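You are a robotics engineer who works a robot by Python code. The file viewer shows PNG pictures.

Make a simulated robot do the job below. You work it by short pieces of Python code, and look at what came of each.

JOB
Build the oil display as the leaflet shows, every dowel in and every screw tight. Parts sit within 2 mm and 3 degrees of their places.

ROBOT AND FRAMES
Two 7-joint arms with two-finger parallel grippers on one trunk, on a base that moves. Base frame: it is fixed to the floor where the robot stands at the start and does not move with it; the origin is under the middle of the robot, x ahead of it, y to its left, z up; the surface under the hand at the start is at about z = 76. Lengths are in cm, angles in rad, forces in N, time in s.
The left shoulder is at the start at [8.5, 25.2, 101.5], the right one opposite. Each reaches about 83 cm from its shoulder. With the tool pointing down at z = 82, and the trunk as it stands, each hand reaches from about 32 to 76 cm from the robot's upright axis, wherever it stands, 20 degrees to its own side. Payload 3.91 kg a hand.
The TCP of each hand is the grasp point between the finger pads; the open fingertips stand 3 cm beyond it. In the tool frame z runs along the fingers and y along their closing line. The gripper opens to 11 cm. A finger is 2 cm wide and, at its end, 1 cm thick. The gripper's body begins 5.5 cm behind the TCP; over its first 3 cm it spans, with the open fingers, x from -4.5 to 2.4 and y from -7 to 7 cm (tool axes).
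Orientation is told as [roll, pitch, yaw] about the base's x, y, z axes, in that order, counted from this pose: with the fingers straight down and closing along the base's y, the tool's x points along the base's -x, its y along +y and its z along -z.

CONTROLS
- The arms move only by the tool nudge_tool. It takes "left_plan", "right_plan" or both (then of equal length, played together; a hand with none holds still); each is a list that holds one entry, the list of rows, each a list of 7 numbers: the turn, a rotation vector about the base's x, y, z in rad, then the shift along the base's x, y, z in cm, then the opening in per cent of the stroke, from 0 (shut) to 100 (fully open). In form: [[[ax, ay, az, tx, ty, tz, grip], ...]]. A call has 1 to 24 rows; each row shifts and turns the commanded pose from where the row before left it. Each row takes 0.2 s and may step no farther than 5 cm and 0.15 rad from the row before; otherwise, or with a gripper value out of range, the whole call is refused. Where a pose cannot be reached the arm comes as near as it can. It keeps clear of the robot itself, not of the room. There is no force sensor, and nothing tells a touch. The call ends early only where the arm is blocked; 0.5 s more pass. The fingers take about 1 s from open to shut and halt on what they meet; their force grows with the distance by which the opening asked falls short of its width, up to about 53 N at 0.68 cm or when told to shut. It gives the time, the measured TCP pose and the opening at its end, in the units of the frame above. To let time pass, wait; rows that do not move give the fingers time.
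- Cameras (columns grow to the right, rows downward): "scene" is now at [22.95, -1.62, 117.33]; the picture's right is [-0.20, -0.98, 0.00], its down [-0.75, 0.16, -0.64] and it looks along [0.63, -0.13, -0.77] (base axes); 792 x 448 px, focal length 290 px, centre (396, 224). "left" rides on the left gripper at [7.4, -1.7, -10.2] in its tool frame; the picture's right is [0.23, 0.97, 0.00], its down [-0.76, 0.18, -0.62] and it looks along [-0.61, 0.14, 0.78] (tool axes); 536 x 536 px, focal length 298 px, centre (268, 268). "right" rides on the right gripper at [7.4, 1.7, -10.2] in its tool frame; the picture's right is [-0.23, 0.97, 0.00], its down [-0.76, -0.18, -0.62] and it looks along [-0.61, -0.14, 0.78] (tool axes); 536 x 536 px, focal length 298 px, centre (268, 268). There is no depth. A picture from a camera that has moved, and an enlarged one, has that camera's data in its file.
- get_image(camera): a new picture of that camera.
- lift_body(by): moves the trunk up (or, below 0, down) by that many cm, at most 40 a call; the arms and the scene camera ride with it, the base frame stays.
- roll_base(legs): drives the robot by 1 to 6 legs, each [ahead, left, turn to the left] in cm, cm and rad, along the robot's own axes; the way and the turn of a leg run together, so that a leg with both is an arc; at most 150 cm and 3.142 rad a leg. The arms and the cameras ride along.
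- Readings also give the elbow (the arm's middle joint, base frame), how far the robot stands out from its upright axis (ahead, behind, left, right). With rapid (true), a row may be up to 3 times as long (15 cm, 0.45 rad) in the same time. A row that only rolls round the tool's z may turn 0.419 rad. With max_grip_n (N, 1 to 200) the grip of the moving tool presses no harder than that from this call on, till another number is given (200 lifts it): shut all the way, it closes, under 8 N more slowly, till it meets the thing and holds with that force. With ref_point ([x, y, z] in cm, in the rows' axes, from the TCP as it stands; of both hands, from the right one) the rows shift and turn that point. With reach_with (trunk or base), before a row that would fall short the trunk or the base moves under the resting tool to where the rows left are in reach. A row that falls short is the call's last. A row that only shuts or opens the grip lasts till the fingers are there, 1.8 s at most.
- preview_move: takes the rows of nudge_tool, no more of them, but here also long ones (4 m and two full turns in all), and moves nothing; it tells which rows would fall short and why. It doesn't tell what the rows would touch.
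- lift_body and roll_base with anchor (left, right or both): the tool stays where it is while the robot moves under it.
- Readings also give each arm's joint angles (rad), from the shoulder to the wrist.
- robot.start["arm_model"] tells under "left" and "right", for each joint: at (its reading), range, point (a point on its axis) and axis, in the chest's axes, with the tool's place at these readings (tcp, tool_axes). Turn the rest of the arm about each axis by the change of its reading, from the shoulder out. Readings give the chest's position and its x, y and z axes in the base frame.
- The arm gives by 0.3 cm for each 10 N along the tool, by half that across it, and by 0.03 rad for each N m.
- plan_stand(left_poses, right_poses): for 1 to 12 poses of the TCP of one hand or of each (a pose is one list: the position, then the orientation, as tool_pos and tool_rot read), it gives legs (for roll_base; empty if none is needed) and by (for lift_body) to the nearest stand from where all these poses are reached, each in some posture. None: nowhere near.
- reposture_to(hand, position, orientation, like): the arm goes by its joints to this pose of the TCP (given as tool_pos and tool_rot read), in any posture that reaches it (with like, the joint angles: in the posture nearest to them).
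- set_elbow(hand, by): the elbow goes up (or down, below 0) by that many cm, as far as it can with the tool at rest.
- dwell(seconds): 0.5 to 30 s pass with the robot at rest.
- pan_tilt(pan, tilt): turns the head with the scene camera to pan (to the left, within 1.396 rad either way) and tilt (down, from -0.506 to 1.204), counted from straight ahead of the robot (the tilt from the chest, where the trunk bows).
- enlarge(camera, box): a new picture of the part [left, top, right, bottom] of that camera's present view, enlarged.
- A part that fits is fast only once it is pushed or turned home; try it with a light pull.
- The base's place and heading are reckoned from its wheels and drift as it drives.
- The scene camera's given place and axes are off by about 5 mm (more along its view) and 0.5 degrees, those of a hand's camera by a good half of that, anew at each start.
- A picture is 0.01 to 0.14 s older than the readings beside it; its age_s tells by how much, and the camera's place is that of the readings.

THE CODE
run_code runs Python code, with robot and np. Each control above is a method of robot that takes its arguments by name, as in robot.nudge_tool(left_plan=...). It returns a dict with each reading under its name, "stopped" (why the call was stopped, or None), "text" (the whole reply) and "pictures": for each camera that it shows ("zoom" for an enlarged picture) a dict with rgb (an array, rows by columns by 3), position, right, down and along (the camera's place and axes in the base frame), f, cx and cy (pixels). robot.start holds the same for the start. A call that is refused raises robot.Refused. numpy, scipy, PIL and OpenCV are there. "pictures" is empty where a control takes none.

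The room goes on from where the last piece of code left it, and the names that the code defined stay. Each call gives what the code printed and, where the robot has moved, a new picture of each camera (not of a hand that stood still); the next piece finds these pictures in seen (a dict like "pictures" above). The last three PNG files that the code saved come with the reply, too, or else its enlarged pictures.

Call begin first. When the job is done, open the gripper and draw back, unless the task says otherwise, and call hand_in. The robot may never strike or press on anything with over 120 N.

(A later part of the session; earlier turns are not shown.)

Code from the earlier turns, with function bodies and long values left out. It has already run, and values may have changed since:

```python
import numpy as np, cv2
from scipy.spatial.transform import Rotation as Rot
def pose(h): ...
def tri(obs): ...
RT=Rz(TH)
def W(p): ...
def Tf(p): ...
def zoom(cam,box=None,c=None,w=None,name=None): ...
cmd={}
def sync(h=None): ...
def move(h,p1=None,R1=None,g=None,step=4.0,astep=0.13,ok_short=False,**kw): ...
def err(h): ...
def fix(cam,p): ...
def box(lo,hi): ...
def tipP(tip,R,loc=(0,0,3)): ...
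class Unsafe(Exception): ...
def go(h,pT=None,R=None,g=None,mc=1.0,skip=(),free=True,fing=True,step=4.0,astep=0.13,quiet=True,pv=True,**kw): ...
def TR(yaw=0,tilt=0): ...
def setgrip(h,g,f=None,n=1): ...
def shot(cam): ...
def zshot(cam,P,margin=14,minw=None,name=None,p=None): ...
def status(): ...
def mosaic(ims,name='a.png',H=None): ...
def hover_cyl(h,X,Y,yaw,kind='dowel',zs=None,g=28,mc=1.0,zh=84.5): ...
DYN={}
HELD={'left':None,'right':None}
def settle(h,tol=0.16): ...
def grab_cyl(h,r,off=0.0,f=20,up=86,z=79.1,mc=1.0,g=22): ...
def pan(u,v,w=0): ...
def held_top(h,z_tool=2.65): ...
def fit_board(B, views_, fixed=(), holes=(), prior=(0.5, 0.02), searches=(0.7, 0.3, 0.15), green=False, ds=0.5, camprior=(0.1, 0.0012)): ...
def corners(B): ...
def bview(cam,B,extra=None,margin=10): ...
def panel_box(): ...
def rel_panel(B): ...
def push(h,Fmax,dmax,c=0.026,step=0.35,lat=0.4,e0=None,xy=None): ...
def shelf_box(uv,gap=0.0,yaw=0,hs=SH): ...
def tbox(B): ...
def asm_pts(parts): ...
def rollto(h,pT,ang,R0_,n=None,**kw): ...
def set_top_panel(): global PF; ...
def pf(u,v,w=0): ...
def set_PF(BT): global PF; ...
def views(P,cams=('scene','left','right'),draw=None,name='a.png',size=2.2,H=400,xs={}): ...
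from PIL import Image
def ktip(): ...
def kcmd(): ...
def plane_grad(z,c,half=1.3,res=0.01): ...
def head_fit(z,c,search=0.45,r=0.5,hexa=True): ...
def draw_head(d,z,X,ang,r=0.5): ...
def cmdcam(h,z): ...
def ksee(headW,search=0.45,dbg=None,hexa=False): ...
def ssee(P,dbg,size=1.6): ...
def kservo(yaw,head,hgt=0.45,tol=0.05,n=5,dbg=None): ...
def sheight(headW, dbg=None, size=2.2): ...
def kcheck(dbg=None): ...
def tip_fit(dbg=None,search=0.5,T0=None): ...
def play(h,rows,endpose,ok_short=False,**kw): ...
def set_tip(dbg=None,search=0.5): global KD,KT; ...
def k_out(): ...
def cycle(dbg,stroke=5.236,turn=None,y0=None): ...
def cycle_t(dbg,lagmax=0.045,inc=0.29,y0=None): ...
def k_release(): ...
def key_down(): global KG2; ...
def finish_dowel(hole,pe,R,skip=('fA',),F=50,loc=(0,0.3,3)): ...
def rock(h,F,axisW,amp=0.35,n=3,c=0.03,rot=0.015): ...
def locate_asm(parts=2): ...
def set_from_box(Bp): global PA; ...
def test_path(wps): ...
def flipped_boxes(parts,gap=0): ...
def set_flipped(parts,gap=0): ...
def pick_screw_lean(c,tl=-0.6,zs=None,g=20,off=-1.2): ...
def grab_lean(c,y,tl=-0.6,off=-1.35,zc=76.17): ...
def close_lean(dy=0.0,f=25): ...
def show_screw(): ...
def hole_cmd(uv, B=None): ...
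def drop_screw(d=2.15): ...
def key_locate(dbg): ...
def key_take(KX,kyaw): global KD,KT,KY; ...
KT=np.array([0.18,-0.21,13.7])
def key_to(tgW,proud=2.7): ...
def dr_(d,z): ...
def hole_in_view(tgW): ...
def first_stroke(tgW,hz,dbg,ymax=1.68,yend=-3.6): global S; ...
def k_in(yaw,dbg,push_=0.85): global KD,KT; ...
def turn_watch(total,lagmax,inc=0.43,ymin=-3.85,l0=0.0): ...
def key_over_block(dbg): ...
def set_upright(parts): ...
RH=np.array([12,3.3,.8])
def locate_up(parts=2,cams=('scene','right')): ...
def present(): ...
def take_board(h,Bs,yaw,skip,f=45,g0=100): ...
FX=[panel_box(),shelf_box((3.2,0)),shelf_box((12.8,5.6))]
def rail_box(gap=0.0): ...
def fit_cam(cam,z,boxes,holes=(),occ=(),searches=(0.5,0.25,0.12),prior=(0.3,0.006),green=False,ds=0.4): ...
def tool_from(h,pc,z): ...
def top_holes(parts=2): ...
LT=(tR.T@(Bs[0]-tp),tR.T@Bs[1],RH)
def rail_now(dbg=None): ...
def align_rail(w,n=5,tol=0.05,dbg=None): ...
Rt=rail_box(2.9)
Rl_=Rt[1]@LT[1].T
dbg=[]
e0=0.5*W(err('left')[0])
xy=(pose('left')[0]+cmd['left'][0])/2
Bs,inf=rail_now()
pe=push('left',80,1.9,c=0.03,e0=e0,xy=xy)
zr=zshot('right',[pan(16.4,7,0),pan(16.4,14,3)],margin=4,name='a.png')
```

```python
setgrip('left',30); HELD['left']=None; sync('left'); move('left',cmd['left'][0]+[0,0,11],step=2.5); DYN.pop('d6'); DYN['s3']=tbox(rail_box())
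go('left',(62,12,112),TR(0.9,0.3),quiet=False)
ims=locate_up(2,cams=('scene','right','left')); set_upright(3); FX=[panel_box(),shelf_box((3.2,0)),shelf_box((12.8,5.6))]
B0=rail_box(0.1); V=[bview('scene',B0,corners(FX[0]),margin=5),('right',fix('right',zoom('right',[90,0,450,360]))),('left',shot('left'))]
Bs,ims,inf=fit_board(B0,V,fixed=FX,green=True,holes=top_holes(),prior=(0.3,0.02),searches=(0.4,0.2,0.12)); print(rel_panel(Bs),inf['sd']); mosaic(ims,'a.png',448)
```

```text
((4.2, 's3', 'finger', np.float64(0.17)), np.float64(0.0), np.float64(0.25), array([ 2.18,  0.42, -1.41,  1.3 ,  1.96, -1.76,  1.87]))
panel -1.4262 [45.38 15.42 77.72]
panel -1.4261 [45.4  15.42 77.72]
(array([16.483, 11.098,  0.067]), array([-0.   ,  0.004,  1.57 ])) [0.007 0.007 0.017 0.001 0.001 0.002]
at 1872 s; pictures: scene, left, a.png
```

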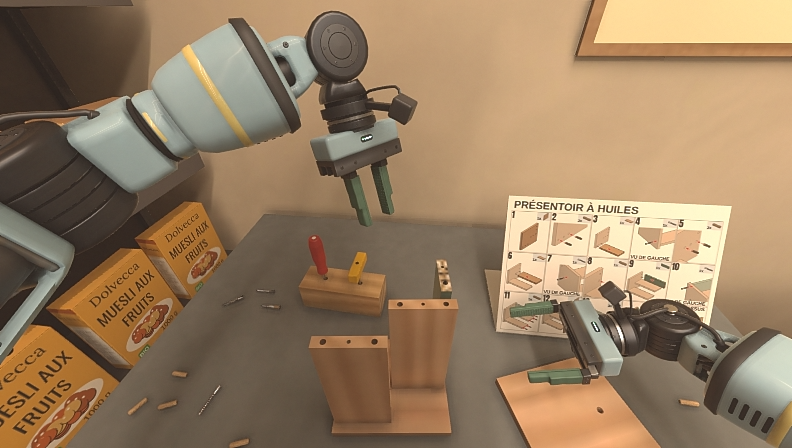

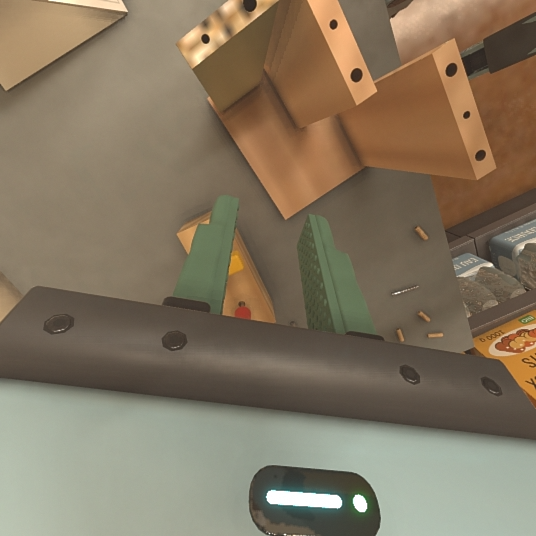

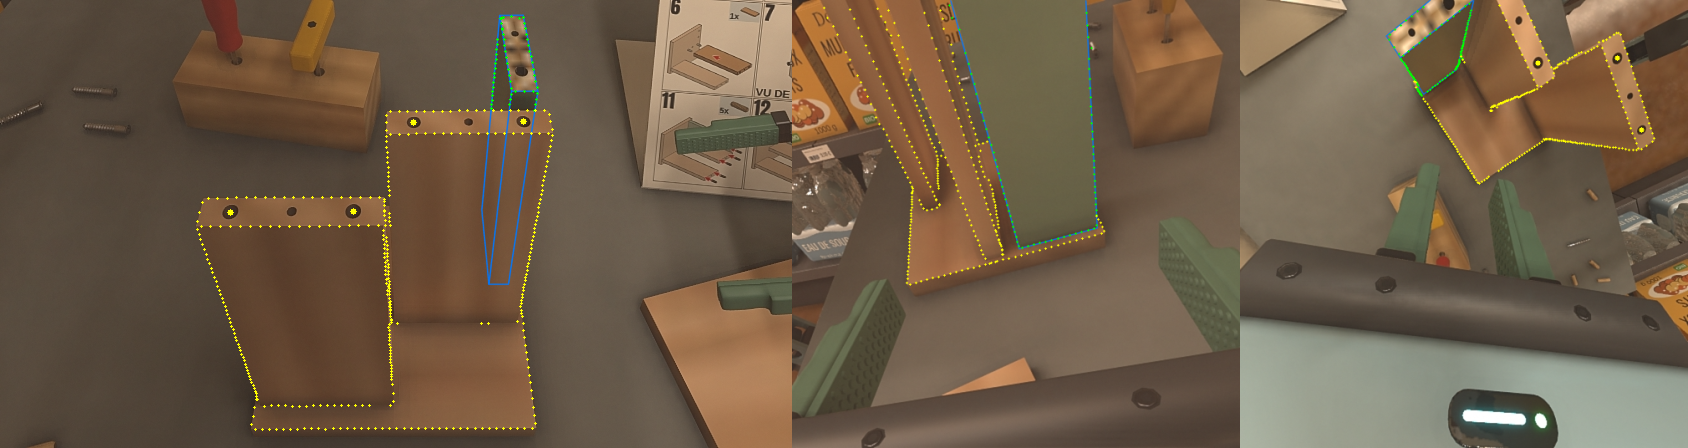

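```python
yawA=np.arctan2(PA[0][1,0],PA[0][0,0])
go('right',(56,-22,96),TR(-1.5,1.0),g=45,quiet=False)
gp=pan(10.4,5.6,19.5); Rg=TR(yawA)
go('left',(56,10,112),TR(0,0),g=30,quiet=False); go('left',Tf(gp+[0,0,10]),Rg,quiet=False); settle('left')
zl=shot('left'); FX3=FX+[rail_box()]; pc,d,inf=fit_cam('left',zl,FX3,holes=top_holes(3),green=False); tp,tR=tool_from('left',pc,zl); e=gp+[0,0,10]-tp; print(Tf(e).round(2),inf)
go('left',Tf(cmd['left'][0]+e*[1,1,0]+[0,0,-10]),Rg,skip=('fs2',),step=2,quiet=False)
g=setgrip('left',0,f=200); print(g,err('left')); assert 1.4<g<1.7
p,R=pose('left'); GL=(R.T@(pan(0,0,0)-p),R.T@RT@PA[0]); HELD['left']=GL[0]+asm_pts(3)@GL[1].T
for k in ('A','s1','s2','s3'): DYN.pop(k,None)
go('left',Tf(cmd['left'][0])+[0,0,3],skip=('htable',),step=1,free=False); status()
```

```text
((6.5, 'gusset', 'finger', np.float64(0.25)), np.float64(0.0), np.float64(0.82), array([ 1.57,  1.11, -1.3 ,  1.69, -0.8 ,  1.11, -1.37]))
((7.5, 's2', 'finger', np.float64(1.0)), np.float64(0.0), np.float64(0.19), array([ 2.19,  0.41, -1.39,  1.65,  1.78, -1.82,  1.28]))
((2.6, 's2', 'finger', np.float64(1.0)), np.float64(0.0), np.float64(0.26), array([ 2.12,  0.35, -1.4 ,  1.77,  1.73, -1.75,  0.02]))
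[0.04 0.12 0.09] (421, 3, 0.017)
((1.0, 's1', 'body', np.float64(1.0)), np.float64(0.0), np.float64(0.4), array([ 1.95,  0.37, -1.52,  1.82,  1.54, -1.61,  0.02]))
1.56 (array([-0.05, -0.07,  0.04]), array([0.001, 0.002, 0.002]))
left [ 52.47   6.   100.31] rpy [-0.   -0.   -1.42] gap 1.58 q [1.997, 0.37, -1.489, 1.817, 1.597, -1.648, 0.024] elb [ 46.  36. 117.] [(3.1, 'table', 'held'), (7.4, 'block', 'held')]
right [ 56.11 -22.14  95.95] rpy [-0.   1.  -1.5] gap 4.94 q [1.545, 1.1, -1.278, 1.686, -0.805, 1.112, -1.367] elb [ 30. -52. 109.] [(11.7, 'gusset', 'finger'), (13.6, 'leaf', 'body')]
at 1882 s; pictures: scene, right, left
```

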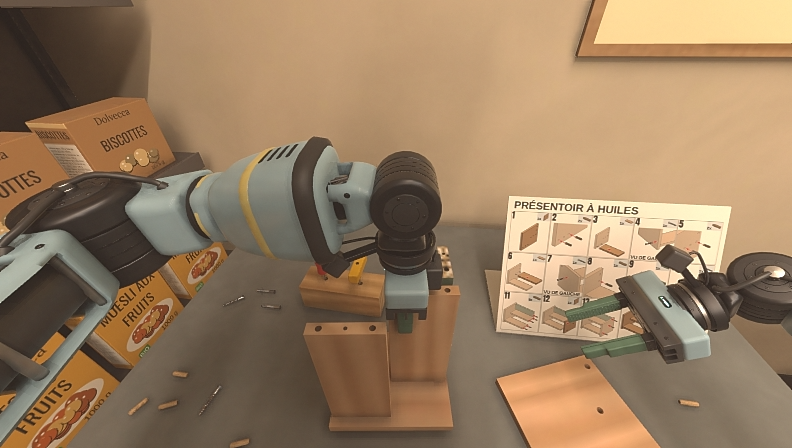

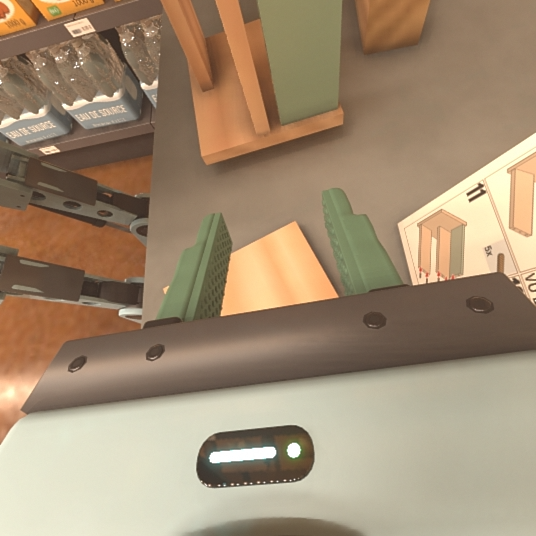

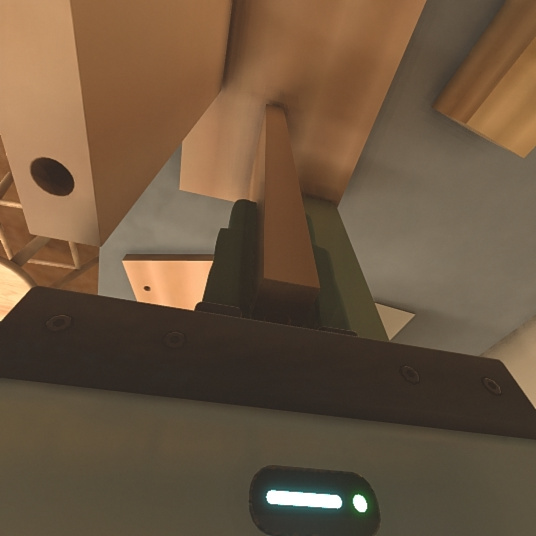

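```python
zc=Tf(cmd['left'][0])[2]
for yaw,xy_ in ((-0.7,(51,7)),(0,(51,7)),(0.7,(51,7)),(1.42,(53,8))):
    go('left',(*xy_,zc),TR(yaw),free=False,astep=0.07,step=1.5,quiet=False)
for z in (98.2,97.6,97.25,97.0,96.8):
    move('left',W((53,8,z)),step=0.5); e=err('left'); print(z,e)
    if e[0][2]>0.1: break
p,R=pose('left'); PF=(p+R@GL[0],R@GL[1]); set_from_box((pf(8,6.3,-0.8),PF[1],None))
setgrip('left',30); HELD['left']=None; sync('left'); move('left',cmd['left'][0]+[0,0,11],step=2.5); set_upright(3)
go('left',(55,26,108),TR(1.57,0.5),quiet=False)
ims=locate_up(3,cams=('scene','right','left')); mosaic(ims,'a.png',400)
```

```text
((3.0, 'table', 'held', np.float64(0.8)), np.float64(0.0), np.float64(0.36), array([ 2.  ,  0.4 , -1.49,  1.89,  1.61, -1.65,  0.79]))
((3.0, 'table', 'held', np.float64(0.2)), np.float64(0.0), np.float64(0.38), array([ 2.03,  0.41, -1.51,  1.89,  1.62, -1.63,  1.49]))
((3.0, 'table', 'held', np.float64(0.2)), np.float64(0.0), np.float64(0.38), array([ 2.04,  0.41, -1.52,  1.9 ,  1.63, -1.63,  2.19]))
((3.0, 'table', 'held', np.float64(0.2)), np.float64(0.0), np.float64(0.17), array([ 2.04,  0.42, -1.53,  1.83,  1.63, -1.61,  2.83]))
98.2 (array([ 0.06, -0.08, -0.02]), array([-0.003,  0.002, -0.001]))
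97.6 (array([ 0.14,  0.08, -0.06]), array([-0.001, -0.   , -0.002]))
97.25 (array([ 0.1 , -0.12,  0.07]), array([0.   , 0.003, 0.   ]))
97.0 (array([ 0.2 , -0.08,  0.23]), array([-0.001, -0.   , -0.001]))
panel 1.4169 [57.05 -3.17 77.72]
((3.2, 's2', 'finger', np.float64(0.29)), np.float64(0.0), np.float64(0.53), array([ 1.93,  1.06, -1.23,  1.87,  1.96, -1.48,  2.42]))
panel 1.4168 [56.94 -3.27 77.72]
panel 1.416 [56.96 -3.31 77.72]
at 1899 s; pictures: scene, left, a.png
```

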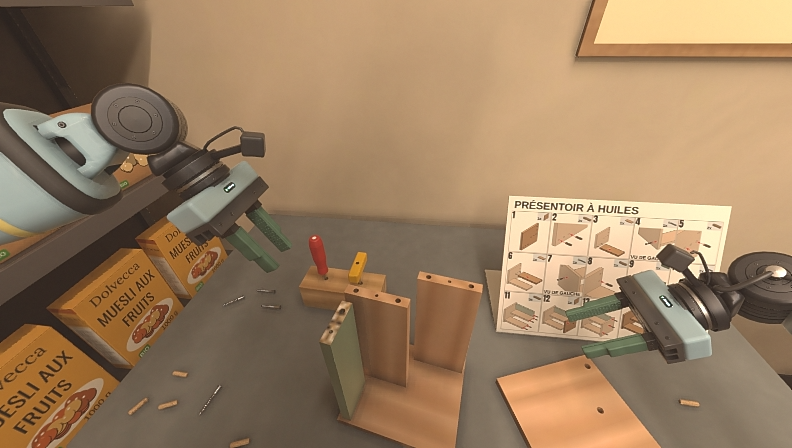

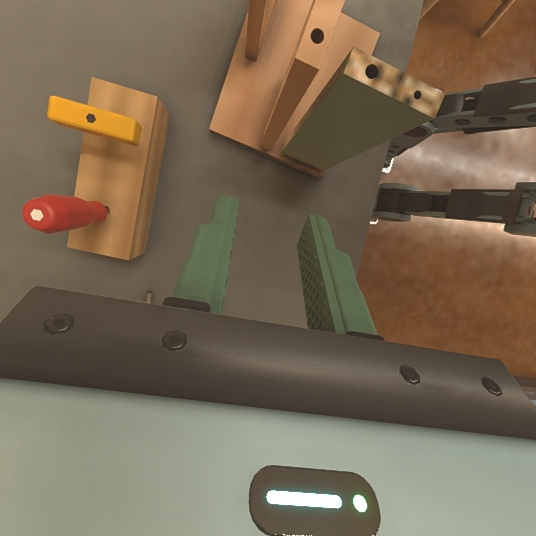

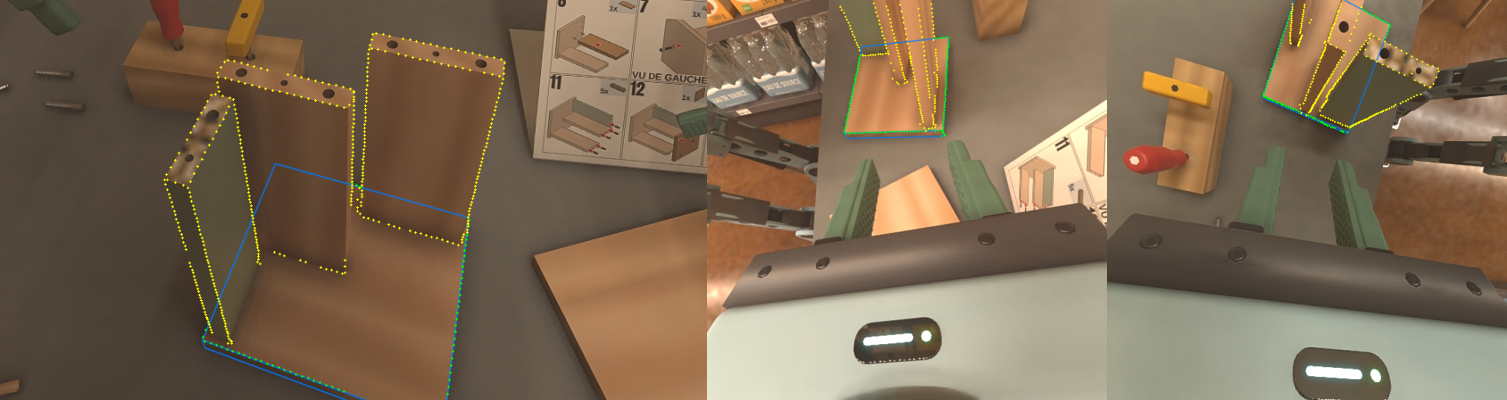

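```python
yawA=np.arctan2(PA[0][1,0],PA[0][0,0]); RV=TR(yawA-np.pi,np.pi/2)
go('left',(52,38,104),TR(1.57,0.6),quiet=False)
go('right',Tf(pan(-8,0,10.5)),RV,g=40,quiet=False); go('right',Tf(pan(-6,0,10)),RV,quiet=False); settle('right')
go('right',Tf(pan(3.1,0,10)),RV,skip=('fs1','fs2'),step=2.5,mc=0.5,quiet=False)
g=setgrip('right',0,f=200); print(g,err('right')); assert 1.4<g<1.7
p,R=pose('right'); GP=(R.T@(pan(0,0,0)-p),R.T@RT@PA[0]); print(GP[0])
HELD['right']=GP[0]+asm_pts(3)@GP[1].T
for k in ('A','s1','s2','s3'): DYN.pop(k,None)
pT=Tf(cmd['right'][0]); print(pT)
rollto('right',(pT[0],pT[1],91),0,RV,skip=('htable',))
FLIP3=[((55,-2,102),0),((54,-2,102),0.6),((52,-2,102),1.3),((50,-2,102),2.05),((47,-2,102),2.6),((44,-1,100),np.pi),((43.5,-1,93),np.pi)]
test_path(FLIP3)
```

```text
((3.6, 'rack', 'elbow', np.float64(1.0)), np.float64(0.0), np.float64(0.55), array([ 1.78,  1.37, -1.21,  1.81,  2.1 , -1.46,  2.02]))
((3.8, 's1', 'finger', np.float64(1.0)), np.float64(0.0), np.float64(0.9), array([ 1.03,  0.84, -1.06,  1.62, -0.36,  0.77, -1.92]))
((2.0, 's1', 'finger', np.float64(1.0)), np.float64(0.0), np.float64(0.91), array([ 1.04,  0.8 , -1.08,  1.6 , -0.38,  0.74, -1.92]))
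((0.8, 's1', 'body', np.float64(1.0)), np.float64(0.0), np.float64(0.97), array([ 1.11,  0.6 , -1.16,  1.54, -0.45,  0.59, -1.86]))
1.57 (array([ 0.05,  0.2 , -0.1 ]), array([0.003, 0.001, 0.001]))
[-9.846  0.003 -3.452]
[57.46  -0.144 87.678]
((5.2, 'B', 'held', np.float64(0.5)), np.float64(0.0), np.float64(0.89), array([ 1.18,  0.64, -1.19,  1.62, -0.43,  0.53, -1.81]))
(55, -2, 102) 0 ((6.2, 'table', 'held', np.float64(0.25)), np.float64(0.0), np.float64(0.57), array([ 1.39,  0.83, -1.26,  1.94, -0.44,  0.37, -1.55]))
(54, -2, 102) 0.6 ((11.2, 'key', 'held', np.float64(0.2)), np.float64(0.0), np.float64(0.53), array([ 1.48,  0.86, -1.38,  1.98, -0.21,  0.32, -1.16]))
(52, -2, 102) 1.3 ((14.3, 'gusset', 'cam', np.float64(1.0)), np.float64(0.0), np.float64(0.46), array([ 1.56,  0.9 , -1.51,  2.05,  0.08,  0.27, -0.73]))
(50, -2, 102) 2.05 ((12.2, 'key', 'held', np.float64(1.0)), np.float64(0.0), np.float64(0.39), array([ 1.64,  0.92, -1.63,  2.12,  0.39,  0.25, -0.3 ]))
(47, -2, 102) 2.6 ((9.8, 'key', 'held', np.float64(0.75)), np.float64(0.0), np.float64(0.29), array([ 1.64,  0.96, -1.67,  2.22,  0.63,  0.21, -0.02]))
(44, -1, 100) 3.141592653589793 ((8.3, 'key', 'held', np.float64(0.5)), np.float64(0.0), np.float64(0.23), array([ 1.53,  0.95, -1.66,  2.28,  0.87,  0.17,  0.19]))
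(43.5, -1, 93) 3.141592653589793 ((2.8, 'table', 'held', np.float64(1.0)), np.float64(0.0), np.float64(0.37), array([ 1.43,  0.9 , -1.74,  2.15,  0.79,  0.29,  0.12]))
at 1906 s; pictures: scene, right, left
```

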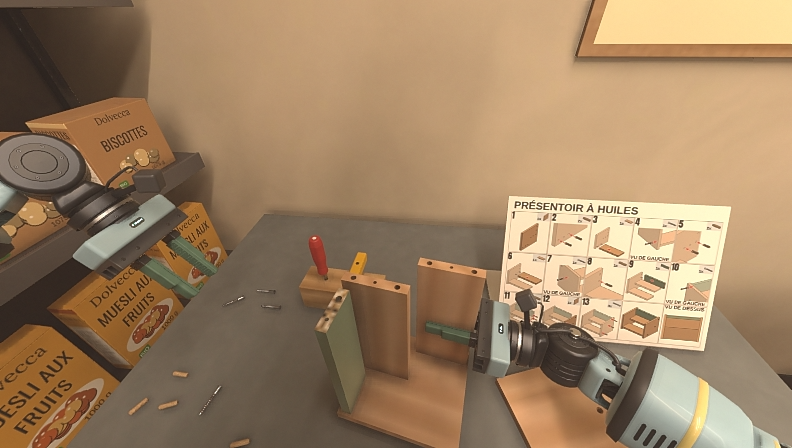

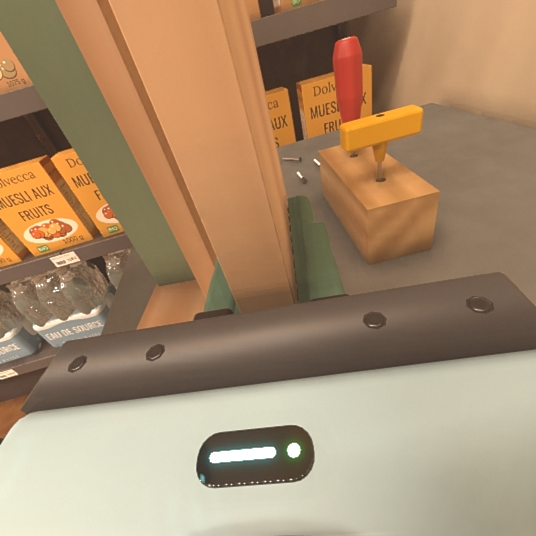

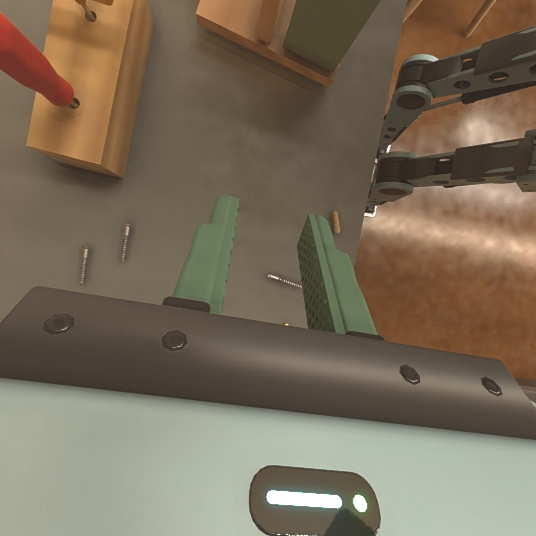

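```python
RV0=RV; RV=TR(-1.52,np.pi/2)
FLIP3=[((55,-2,102),0),((54,-2,102),0.6),((52,-2,102),1.3),((50,-2,102),2.05),((47,-2,102),2.6),((44,-2,100),np.pi),((43.5,-2,93),np.pi)]
for p_,a in FLIP3: rollto('right',p_,a,RV)
set_top_panel(); B=flipped_boxes(3)
BT,ims,inf=fit_board(B[0],[bview('scene',B[0]),('left',shot('left'))],prior=(0.5,0.03)); print(inf['dx'],inf['n'],Tf(BT[1][:,2]))
mosaic(ims,'a.png',448); status()
```

```text
((6.2, 'table', 'held', np.float64(0.25)), np.float64(0.0), np.float64(0.73), array([ 1.42,  0.76, -1.24,  1.79, -0.42,  0.67, -1.56]))
((12.6, 'gusset', 'wrist', np.float64(0.2)), np.float64(0.0), np.float64(0.68), array([ 1.54,  0.8 , -1.41,  1.83, -0.23,  0.61, -1.12]))
((13.2, 'gusset', 'cam', np.float64(1.0)), np.float64(0.0), np.float64(0.6), array([ 1.64,  0.84, -1.56,  1.91, -0.04,  0.55, -0.58]))
((11.3, 'key', 'held', np.float64(1.0)), np.float64(0.0), np.float64(0.53), array([ 1.75,  0.87, -1.72,  1.99,  0.16,  0.51, -0.03]))
((8.5, 'key', 'held', np.float64(1.0)), np.float64(0.0), np.float64(0.42), array([ 1.85,  0.9 , -1.87,  2.09,  0.37,  0.47,  0.31]))
((7.0, 'key', 'held', np.float64(0.25)), np.float64(0.0), np.float64(0.35), array([ 1.85,  0.91, -1.97,  2.17,  0.52,  0.45,  0.62]))
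((2.8, 'table', 'held', np.float64(1.0)), np.float64(0.0), np.float64(0.47), array([ 1.71,  0.84, -2.01,  2.04,  0.52,  0.53,  0.47]))
[-0.067  0.152  0.358 -0.     0.007 -0.006] [(0, 0, 183)] [-0.004  0.005 -1.   ]
left [ 52.04  38.06 103.96] rpy [-0.    0.6   1.57] gap 3.27 q [1.78, 1.368, -1.218, 1.813, 2.1, -1.456, 2.021] elb [ 23.  59. 115.] [(3.6, 'rack', 'elbow'), (18.4, 'red', 'finger')]
right [43.43 -2.11 92.81] rpy [-2.73 -1.57 -1.94] gap 1.57 q [1.693, 0.852, -1.997, 2.04, 0.508, 0.527, 0.48] elb [ 36. -47. 108.] [(2.6, 'table', 'held'), (4.3, 'B', 'cam')]
at 1922 s; pictures: scene, right, a.png
```

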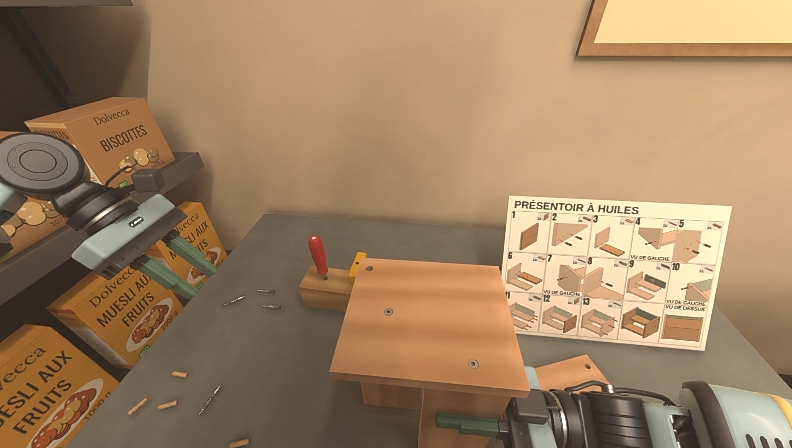

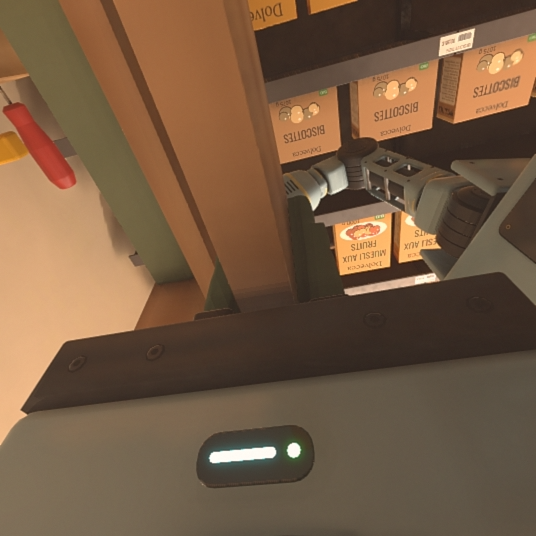

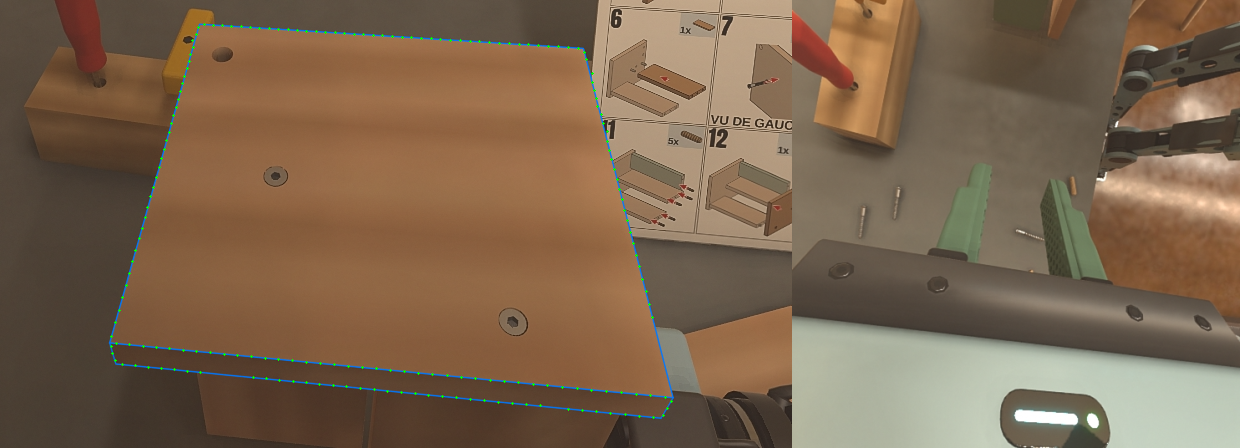

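```python
for z in (91.3,90.6,90.2,89.95,89.75):
    move('right',W((43.5,-2,z)),step=0.5); e=err('right'); print(z,e)
    if e[0][2]>0.12: break
set_top_panel(); B=flipped_boxes(3)
go('left',(54,32,106),TR(1.57,1.0),quiet=False)
BT,ims,inf=fit_board(B[0],[bview('scene',B[0]),('left',shot('left'))],prior=(0.5,0.03)); print(inf['dx'],inf['n'],Tf(BT[1][:,2]))
set_PF(BT); set_flipped(3); tg=pf(16.4,12.7,-1.6); print(Tf(tg))
zs=zshot('scene',[tg],minw=25,name='h.png')
go('left',(62,42,102),TR(1.57,0.3),g=20,quiet=False)
r,d=hover_cyl('left',70.5,44.4,1.6,'screw',zs=98,g=20,zh=85); mosaic([d],'a.png',400); status()
```

```text
91.3 (array([ 0.07, -0.07,  0.01]), array([ 0.003, -0.001, -0.002]))
90.6 (array([ 0.08, -0.04,  0.07]), array([ 0.001, -0.002, -0.002]))
90.2 (array([-0.01, -0.03, -0.07]), array([ 0.002, -0.001, -0.003]))
89.95 (array([0.08, 0.01, 0.01]), array([ 0.002, -0.001, -0.003]))
89.75 (array([ 0.1 ,  0.03, -0.01]), array([ 0.001, -0.002, -0.001]))
((3.8, 'rack', 'elbow', np.float64(0.33)), np.float64(0.0), np.float64(0.43), array([ 1.68,  1.3 , -1.19,  1.76,  2.43, -1.26,  1.89]))
[-0.05   0.168  0.249 -0.003  0.007 -0.006] [(0, 0, 181), (1, 0, 97)] [-0.004  0.002 -1.   ]
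[ 55.604  11.728 101.494]
((4.9, 'rack', 'elbow', np.float64(0.2)), np.float64(0.0), np.float64(0.37), array([ 1.89,  1.07, -1.3 ,  1.41,  1.78, -1.64,  1.94]))
{'c': array([70.93, 44.4 , 76.4 ]), 'ang': np.float64(1.59), 'score': np.float64(0.37), 'yaw': np.float64(1.59)}
left [70.59 44.3  85.24] rpy [0.  0.  1.6] gap 2.17 q [1.747, 0.71, -1.477, 0.874, 1.471, -1.396, 1.763] elb [ 40.  46. 110.] [(4.0, 'red', 'cam'), (10.7, 'block', 'finger')]
right [43.59 -1.96 89.74] rpy [-2.47 -1.57 -2.19] gap 1.57 q [1.621, 0.815, -1.995, 1.958, 0.489, 0.571, 0.447] elb [ 36. -46. 106.] [(-0.4, 'table', 'held'), (-0.3, 'A', 'held')]
at 1932 s; pictures: scene, right, left, h.png, a.png
```

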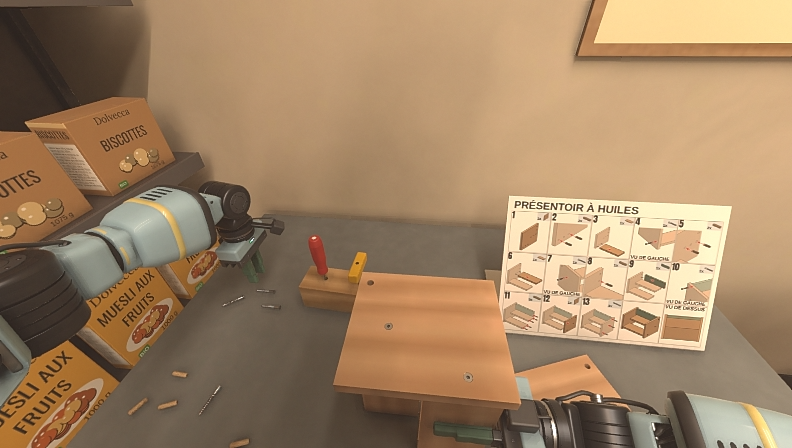

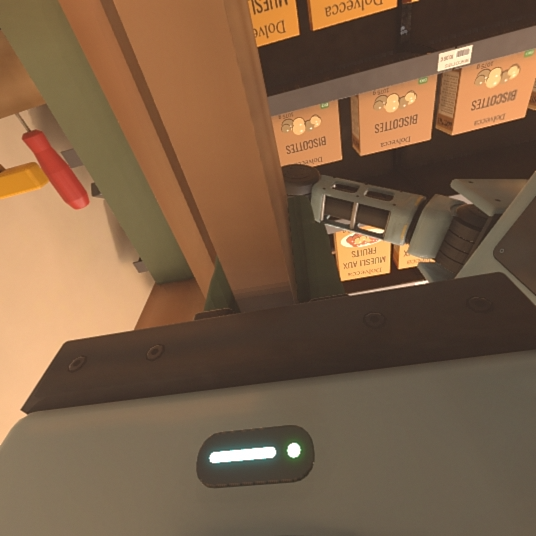

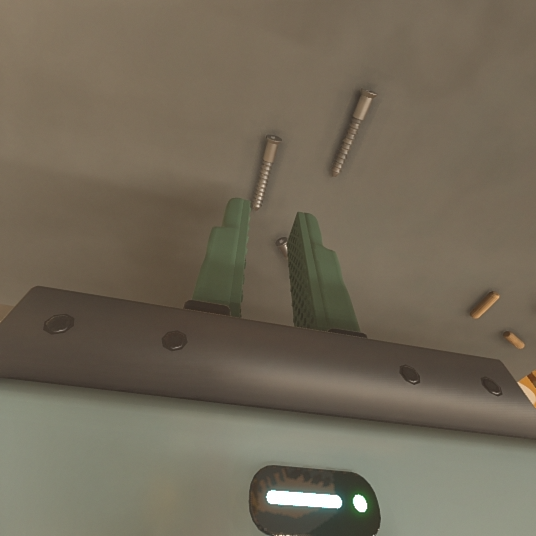

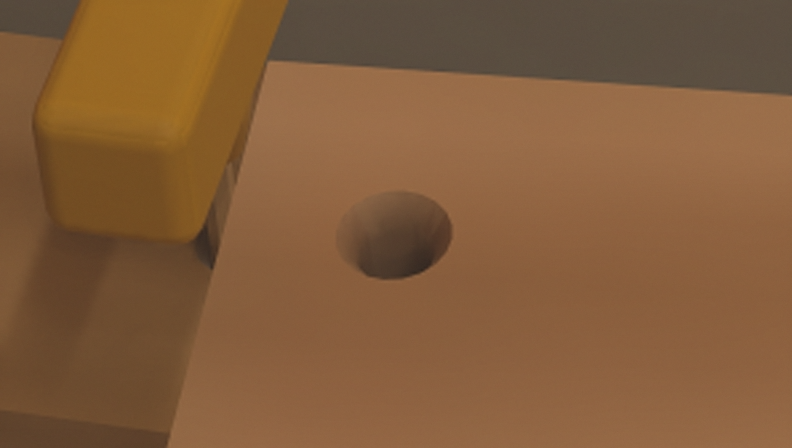

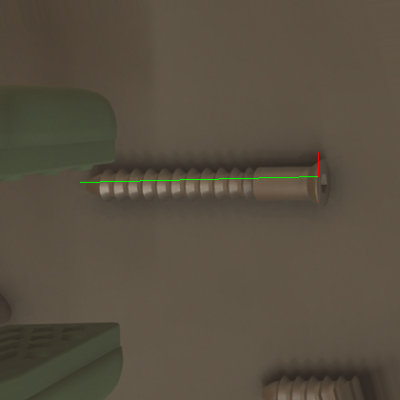

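```python
move('right',W((43.5,-2,89.45)),step=0.3); print(err('right'))
r['c']=np.array([70.83,44.28,76.4]); r['yaw']=1.575
grab_cyl('left',r,off=-1.0,f=30,z=79.1,g=20)
d=held_top('left')
go('left',(64,42,98),TR(1.57,0.3),quiet=False); go('left',(57,30,110),TR(1.57,1.0),quiet=False)
SD=np.array([-1.,0,0]); SHD=np.array([1.5,0,2.68]); STIP=SHD+5*SD; RS=TR(1.57,np.pi/2)
go('left',Tf(tipP(tg+[0,0,4],RS,STIP)),RS,quiet=False); go('left',Tf(tipP(tg+[0,0,1.3],RS,STIP)),RS,quiet=False); settle('left')
Image.fromarray(d).save('t.png'); Z=show_screw()
```

```text
(array([0.06, 0.07, 0.27]), array([ 0.   , -0.003,  0.001]))
gap 0.56 0.6
((5.2, 'red', 'cam', np.float64(0.2)), np.float64(0.0), np.float64(0.44), array([ 1.85,  1.01, -1.34,  1.31,  1.76, -1.57,  1.88]))
((6.0, 'rack', 'elbow', np.float64(1.0)), np.float64(0.0), np.float64(0.48), array([ 1.74,  1.17, -1.11,  1.67,  2.38, -1.33,  2.03]))
((6.3, 'rack', 'elbow', np.float64(0.17)), np.float64(0.0), np.float64(0.15), array([ 1.41,  0.97, -1.02,  1.87,  2.71, -0.8 ,  1.76]))
((3.8, 'A', 'finger', np.float64(1.0)), np.float64(0.0), np.float64(0.28), array([ 1.24,  0.91, -0.86,  1.84,  2.58, -0.85,  1.8 ]))
at 1943 s; pictures: scene, right, left, t.png, a.png
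```

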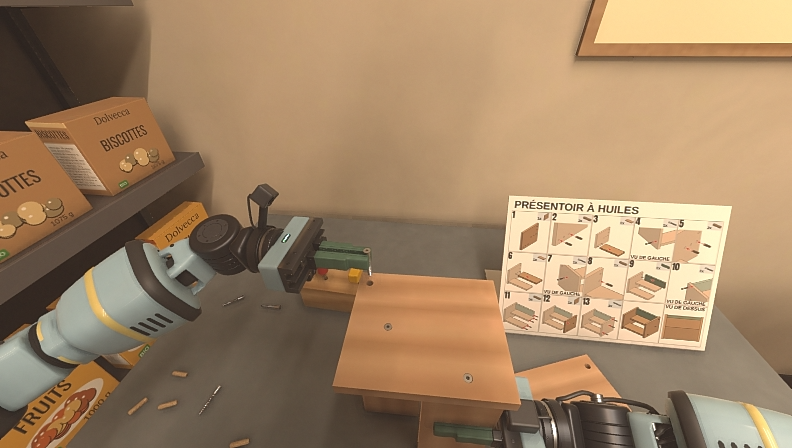

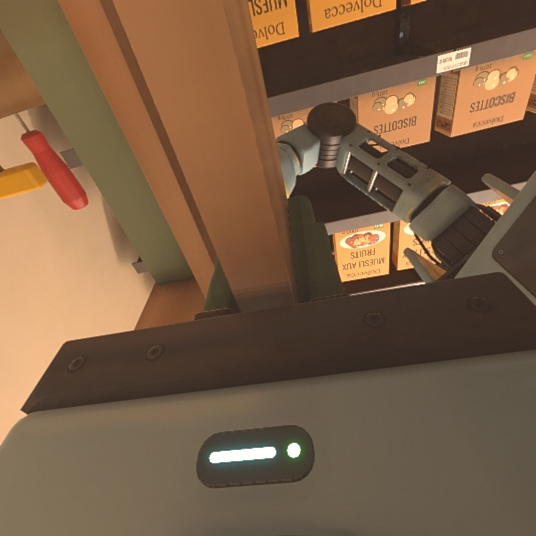

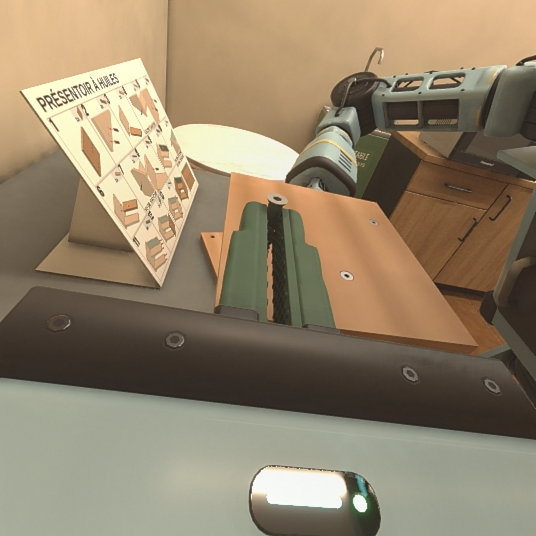

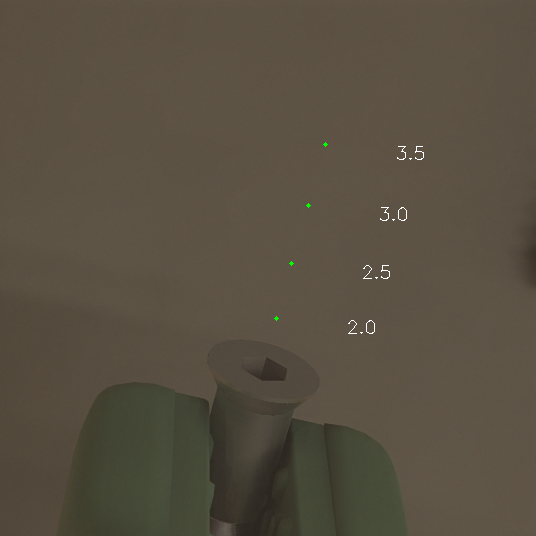

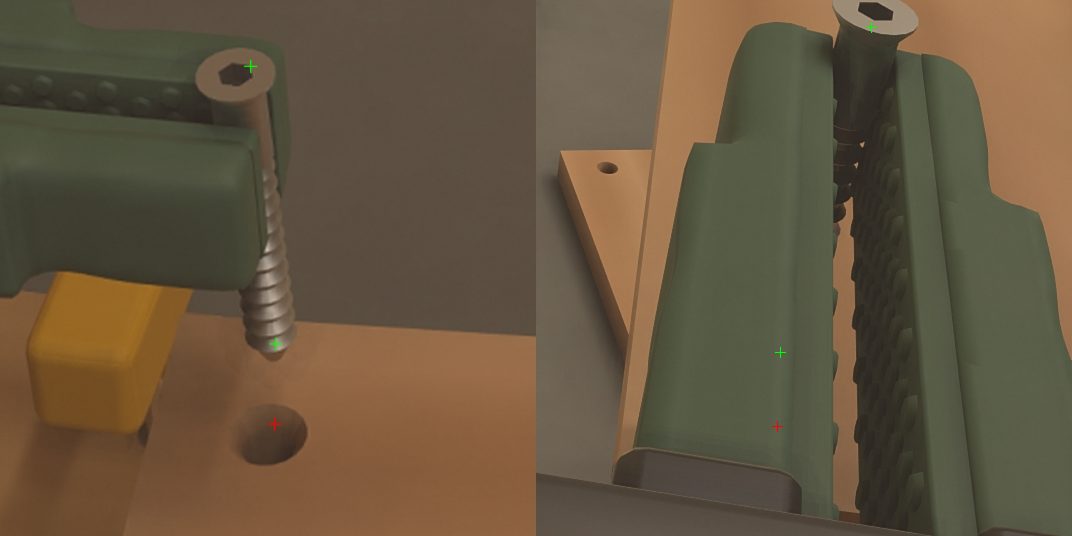

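```python
SHD=np.array([1.5,0,2.54]); STIP=np.array([-3.5,0,2.68]); RS=TR(1.57,np.pi/2-0.028)
move('left',tipP(tg+[0,0,1.0],RS,STIP),RS)
for i in range(2):
    hc,im,inf=hole_cmd((16.4,12.7)); e=hc+[0,0,0.6]-(cmd['left'][0]+cmd['left'][1]@STIP); print(Tf(e).round(2),inf['n'],inf['sd'][:3])
    if np.linalg.norm(e[:2])>0.08 or i==0: move('left',cmd['left'][0]+e*[0.8,0.8,1])
Z=show_screw()
```

```text
[ 0.06 -0.2  -0.49] [(0, 0, 102)] [0.016 0.049 0.015]
[-0.09  0.08  0.02] [(0, 0, 95)] [0.02  0.025 0.015]
at 1944 s; pictures: scene, left, a.png
```

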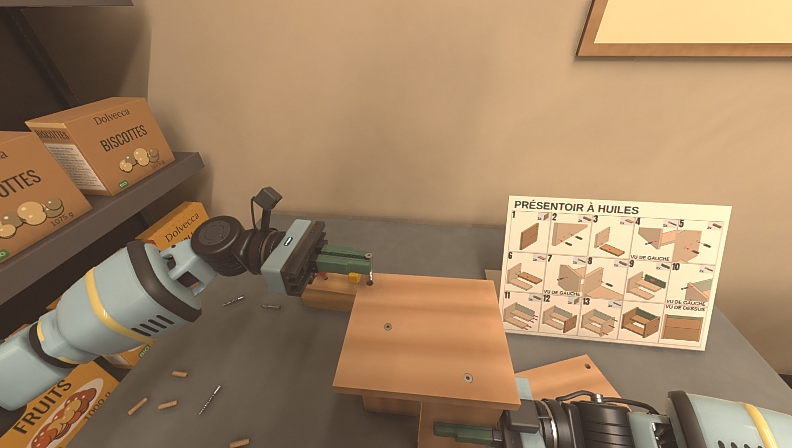

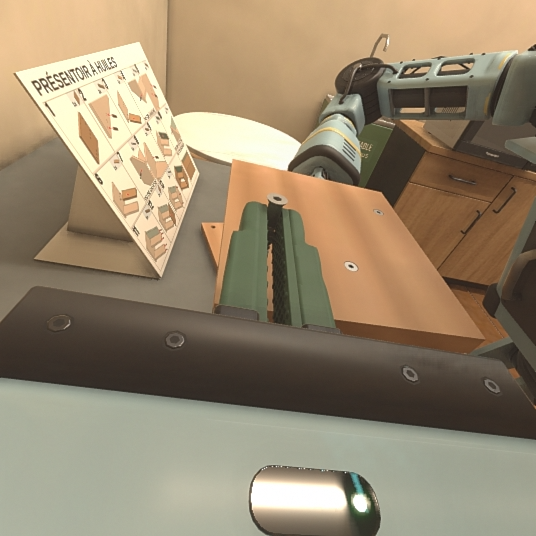

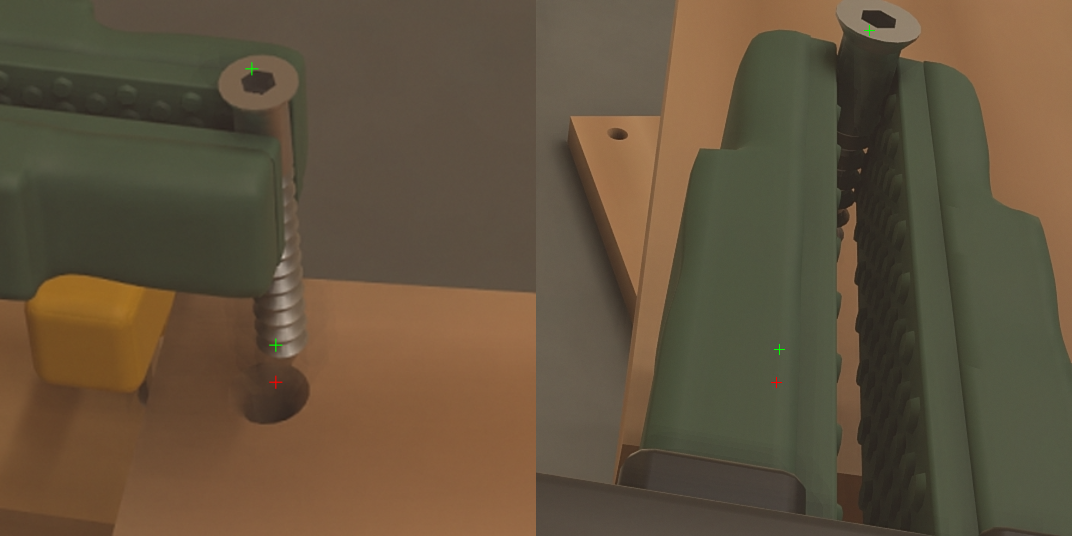

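```python
move('left',cmd['left'][0]+W([0,0.14,0]))
drop_screw(2.4)
Z=views(tg+[0,0,1.5],cams=('scene','left'),size=3,H=400,name='s.png')
DYN['screw']=box(Tf(tg)-[.5,.5,0],Tf(tg)+[.5,.5,3])
go('left',(60,24,114),TR(1.54,0.7),g=100,quiet=False); go('left',(70,19,110),TR(1.54,0),quiet=False); go('left',(71.05,18.8,97.5),quiet=False)
dbg=[]; KX,kyaw=key_locate(dbg); mosaic(dbg,'a.png',400); status()
```

```text
(array([-0.05,  0.27,  0.1 ]), array([0.002, 0.006, 0.001]))
(array([ 0.03,  0.  , -0.04]), array([-0.001,  0.005,  0.001]))
(array([-0.08,  0.06,  0.13]), array([ 0.001,  0.006, -0.001]))
((6.9, 'A', 'finger', np.float64(0.17)), np.float64(0.0), np.float64(0.42), array([ 1.85,  0.87, -0.98,  1.59,  2.02, -1.59,  2.35]))
((9.1, 'screw', 'finger', np.float64(0.6)), np.float64(0.0), np.float64(0.14), array([ 2.1 ,  0.36, -1.33,  1.06,  1.52, -1.86,  2.25]))
((4.6, 'key', 'finger', np.float64(1.0)), np.float64(0.0), np.float64(0.34), array([ 1.9 ,  0.37, -1.39,  1.08,  1.43, -1.66,  2.23]))
key [70.86 18.68 89.6 ] 1.534 7.4 2.63
left [71.03 19.03 97.48] rpy [0.   0.   1.54] gap 10.99 q [1.915, 0.372, -1.391, 1.077, 1.435, -1.667, 2.232] elb [ 46.  36. 114.] [(4.5, 'key', 'finger'), (6.8, 'red', 'finger')]
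right [43.54 -1.95 89.75] rpy [-2.51 -1.56 -2.15] gap 1.57 q [1.62, 0.817, -1.993, 1.957, 0.485, 0.578, 0.445] elb [ 36. -46. 106.] [(-0.5, 'table', 'held'), (-0.3, 'A', 'held')]
at 1955 s; pictures: scene, right, left, s.png, a.png
```

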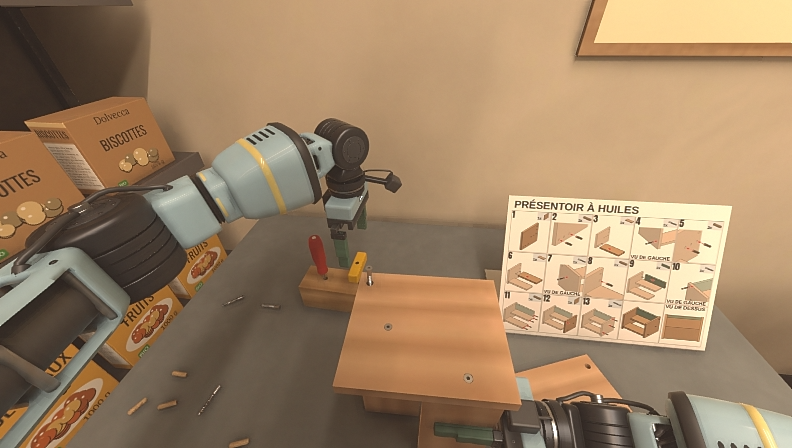

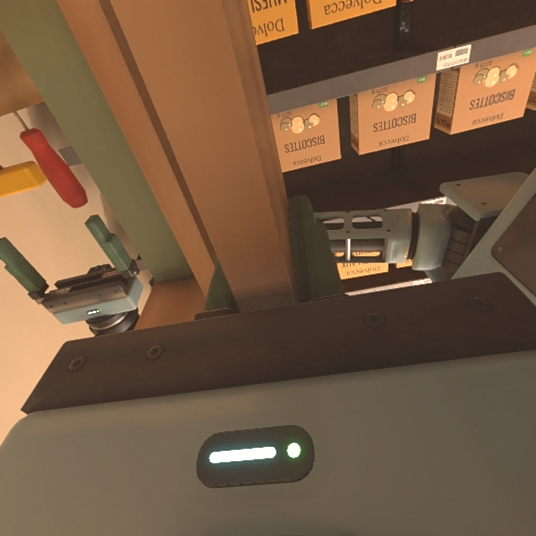

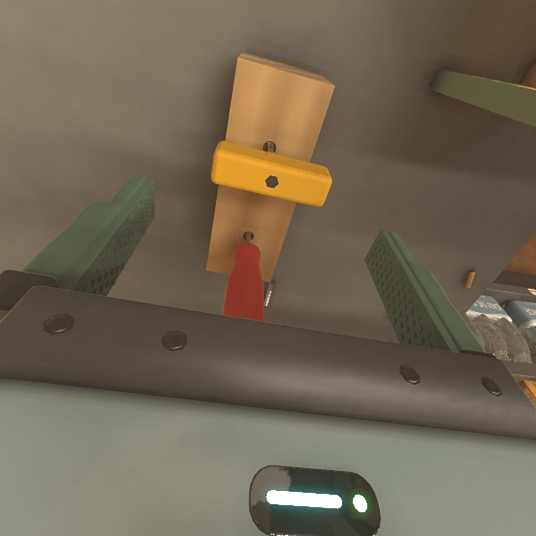

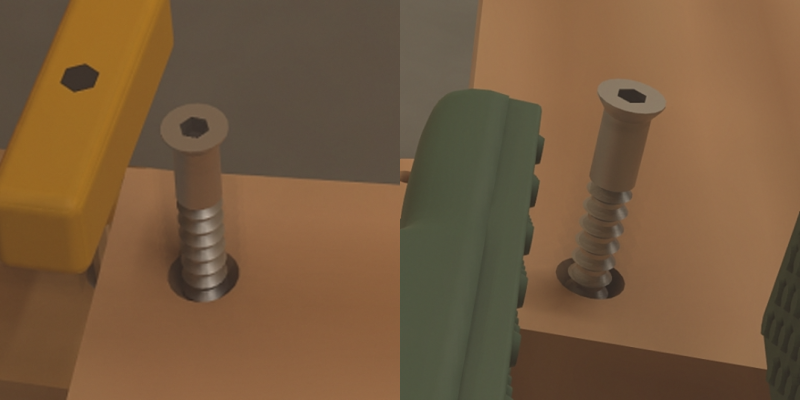

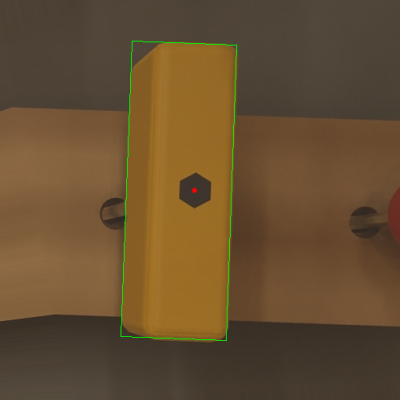

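```python
dbg=key_take(KX,kyaw)
KT[2]=13.65; T,s=tip_fit(search=0.6); print(T,s); KT=T; KP=np.array([0.0,-0.02,1.4]); KD=(KT-KP)/np.linalg.norm(KT-KP)
key_to(tg,3.0)
Z=views(tg+[0,0,3.5],cams=('scene','left'),size=2.2,H=536,draw=dr_)
H={c:head_fit(Z[c],tg+[0,0,3.0]) for c in('scene','left')}
X,res=tri([(Z[c],*H[c]['uv']) for c in H]); print('head',Tf(X),res,[(H[c]['ang'],H[c]['sh']) for c in H]); status()
```

```text
((4.9, 'red', 'body', np.float64(1.0)), np.float64(0.0), np.float64(0.4), array([ 1.86,  0.38, -1.41,  1.09,  1.4 , -1.6 ,  2.24]))
((3.1, 'red', 'body', np.float64(1.0)), np.float64(0.0), np.float64(0.45), array([ 1.8 ,  0.37, -1.42,  1.07,  1.37, -1.56,  2.23]))
gap 7.49 (array([ 0.02, -0.06, -0.1 ]), array([-0.001,  0.002, -0.003]))
weak tip fit 0.4706179693467269 [-0.336  0.001 13.77 ]
KT [ 0.    0.   13.77]
[-0.56   0.077 13.65 ] 0.46482619278792
((13.2, 'screw', 'finger', np.float64(0.8)), np.float64(0.0), np.float64(0.15), array([ 2.41,  0.42, -1.42,  1.49,  1.95, -1.86,  2.69]))
KT [-0.131 -0.031 13.65 ]
head [ 55.667  11.668 104.469] [[3.2, 0.9], [-0.8, 4.2]] [(np.float64(0.2859918993269158), 1.0), (np.float64(0.4243053397159643), 0.9497365774053674)]
left [ 56.86  11.84 119.22] rpy [-0.01  0.04  1.53] gap 7.49 q [2.452, 0.442, -1.546, 1.524, 1.993, -1.756, 2.676] elb [ 42.  38. 130.] [(11.8, 'screw', 'finger'), (14.6, 'A', 'finger')]
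right [43.56 -1.94 89.75] rpy [-2.74 -1.56 -1.93] gap 1.57 q [1.628, 0.812, -2.011, 1.953, 0.51, 0.588, 0.421] elb [ 36. -46. 106.] [(-0.5, 'table', 'held'), (-0.3, 'A', 'held')]
at 1965 s; pictures: scene, right, left, a.png
```

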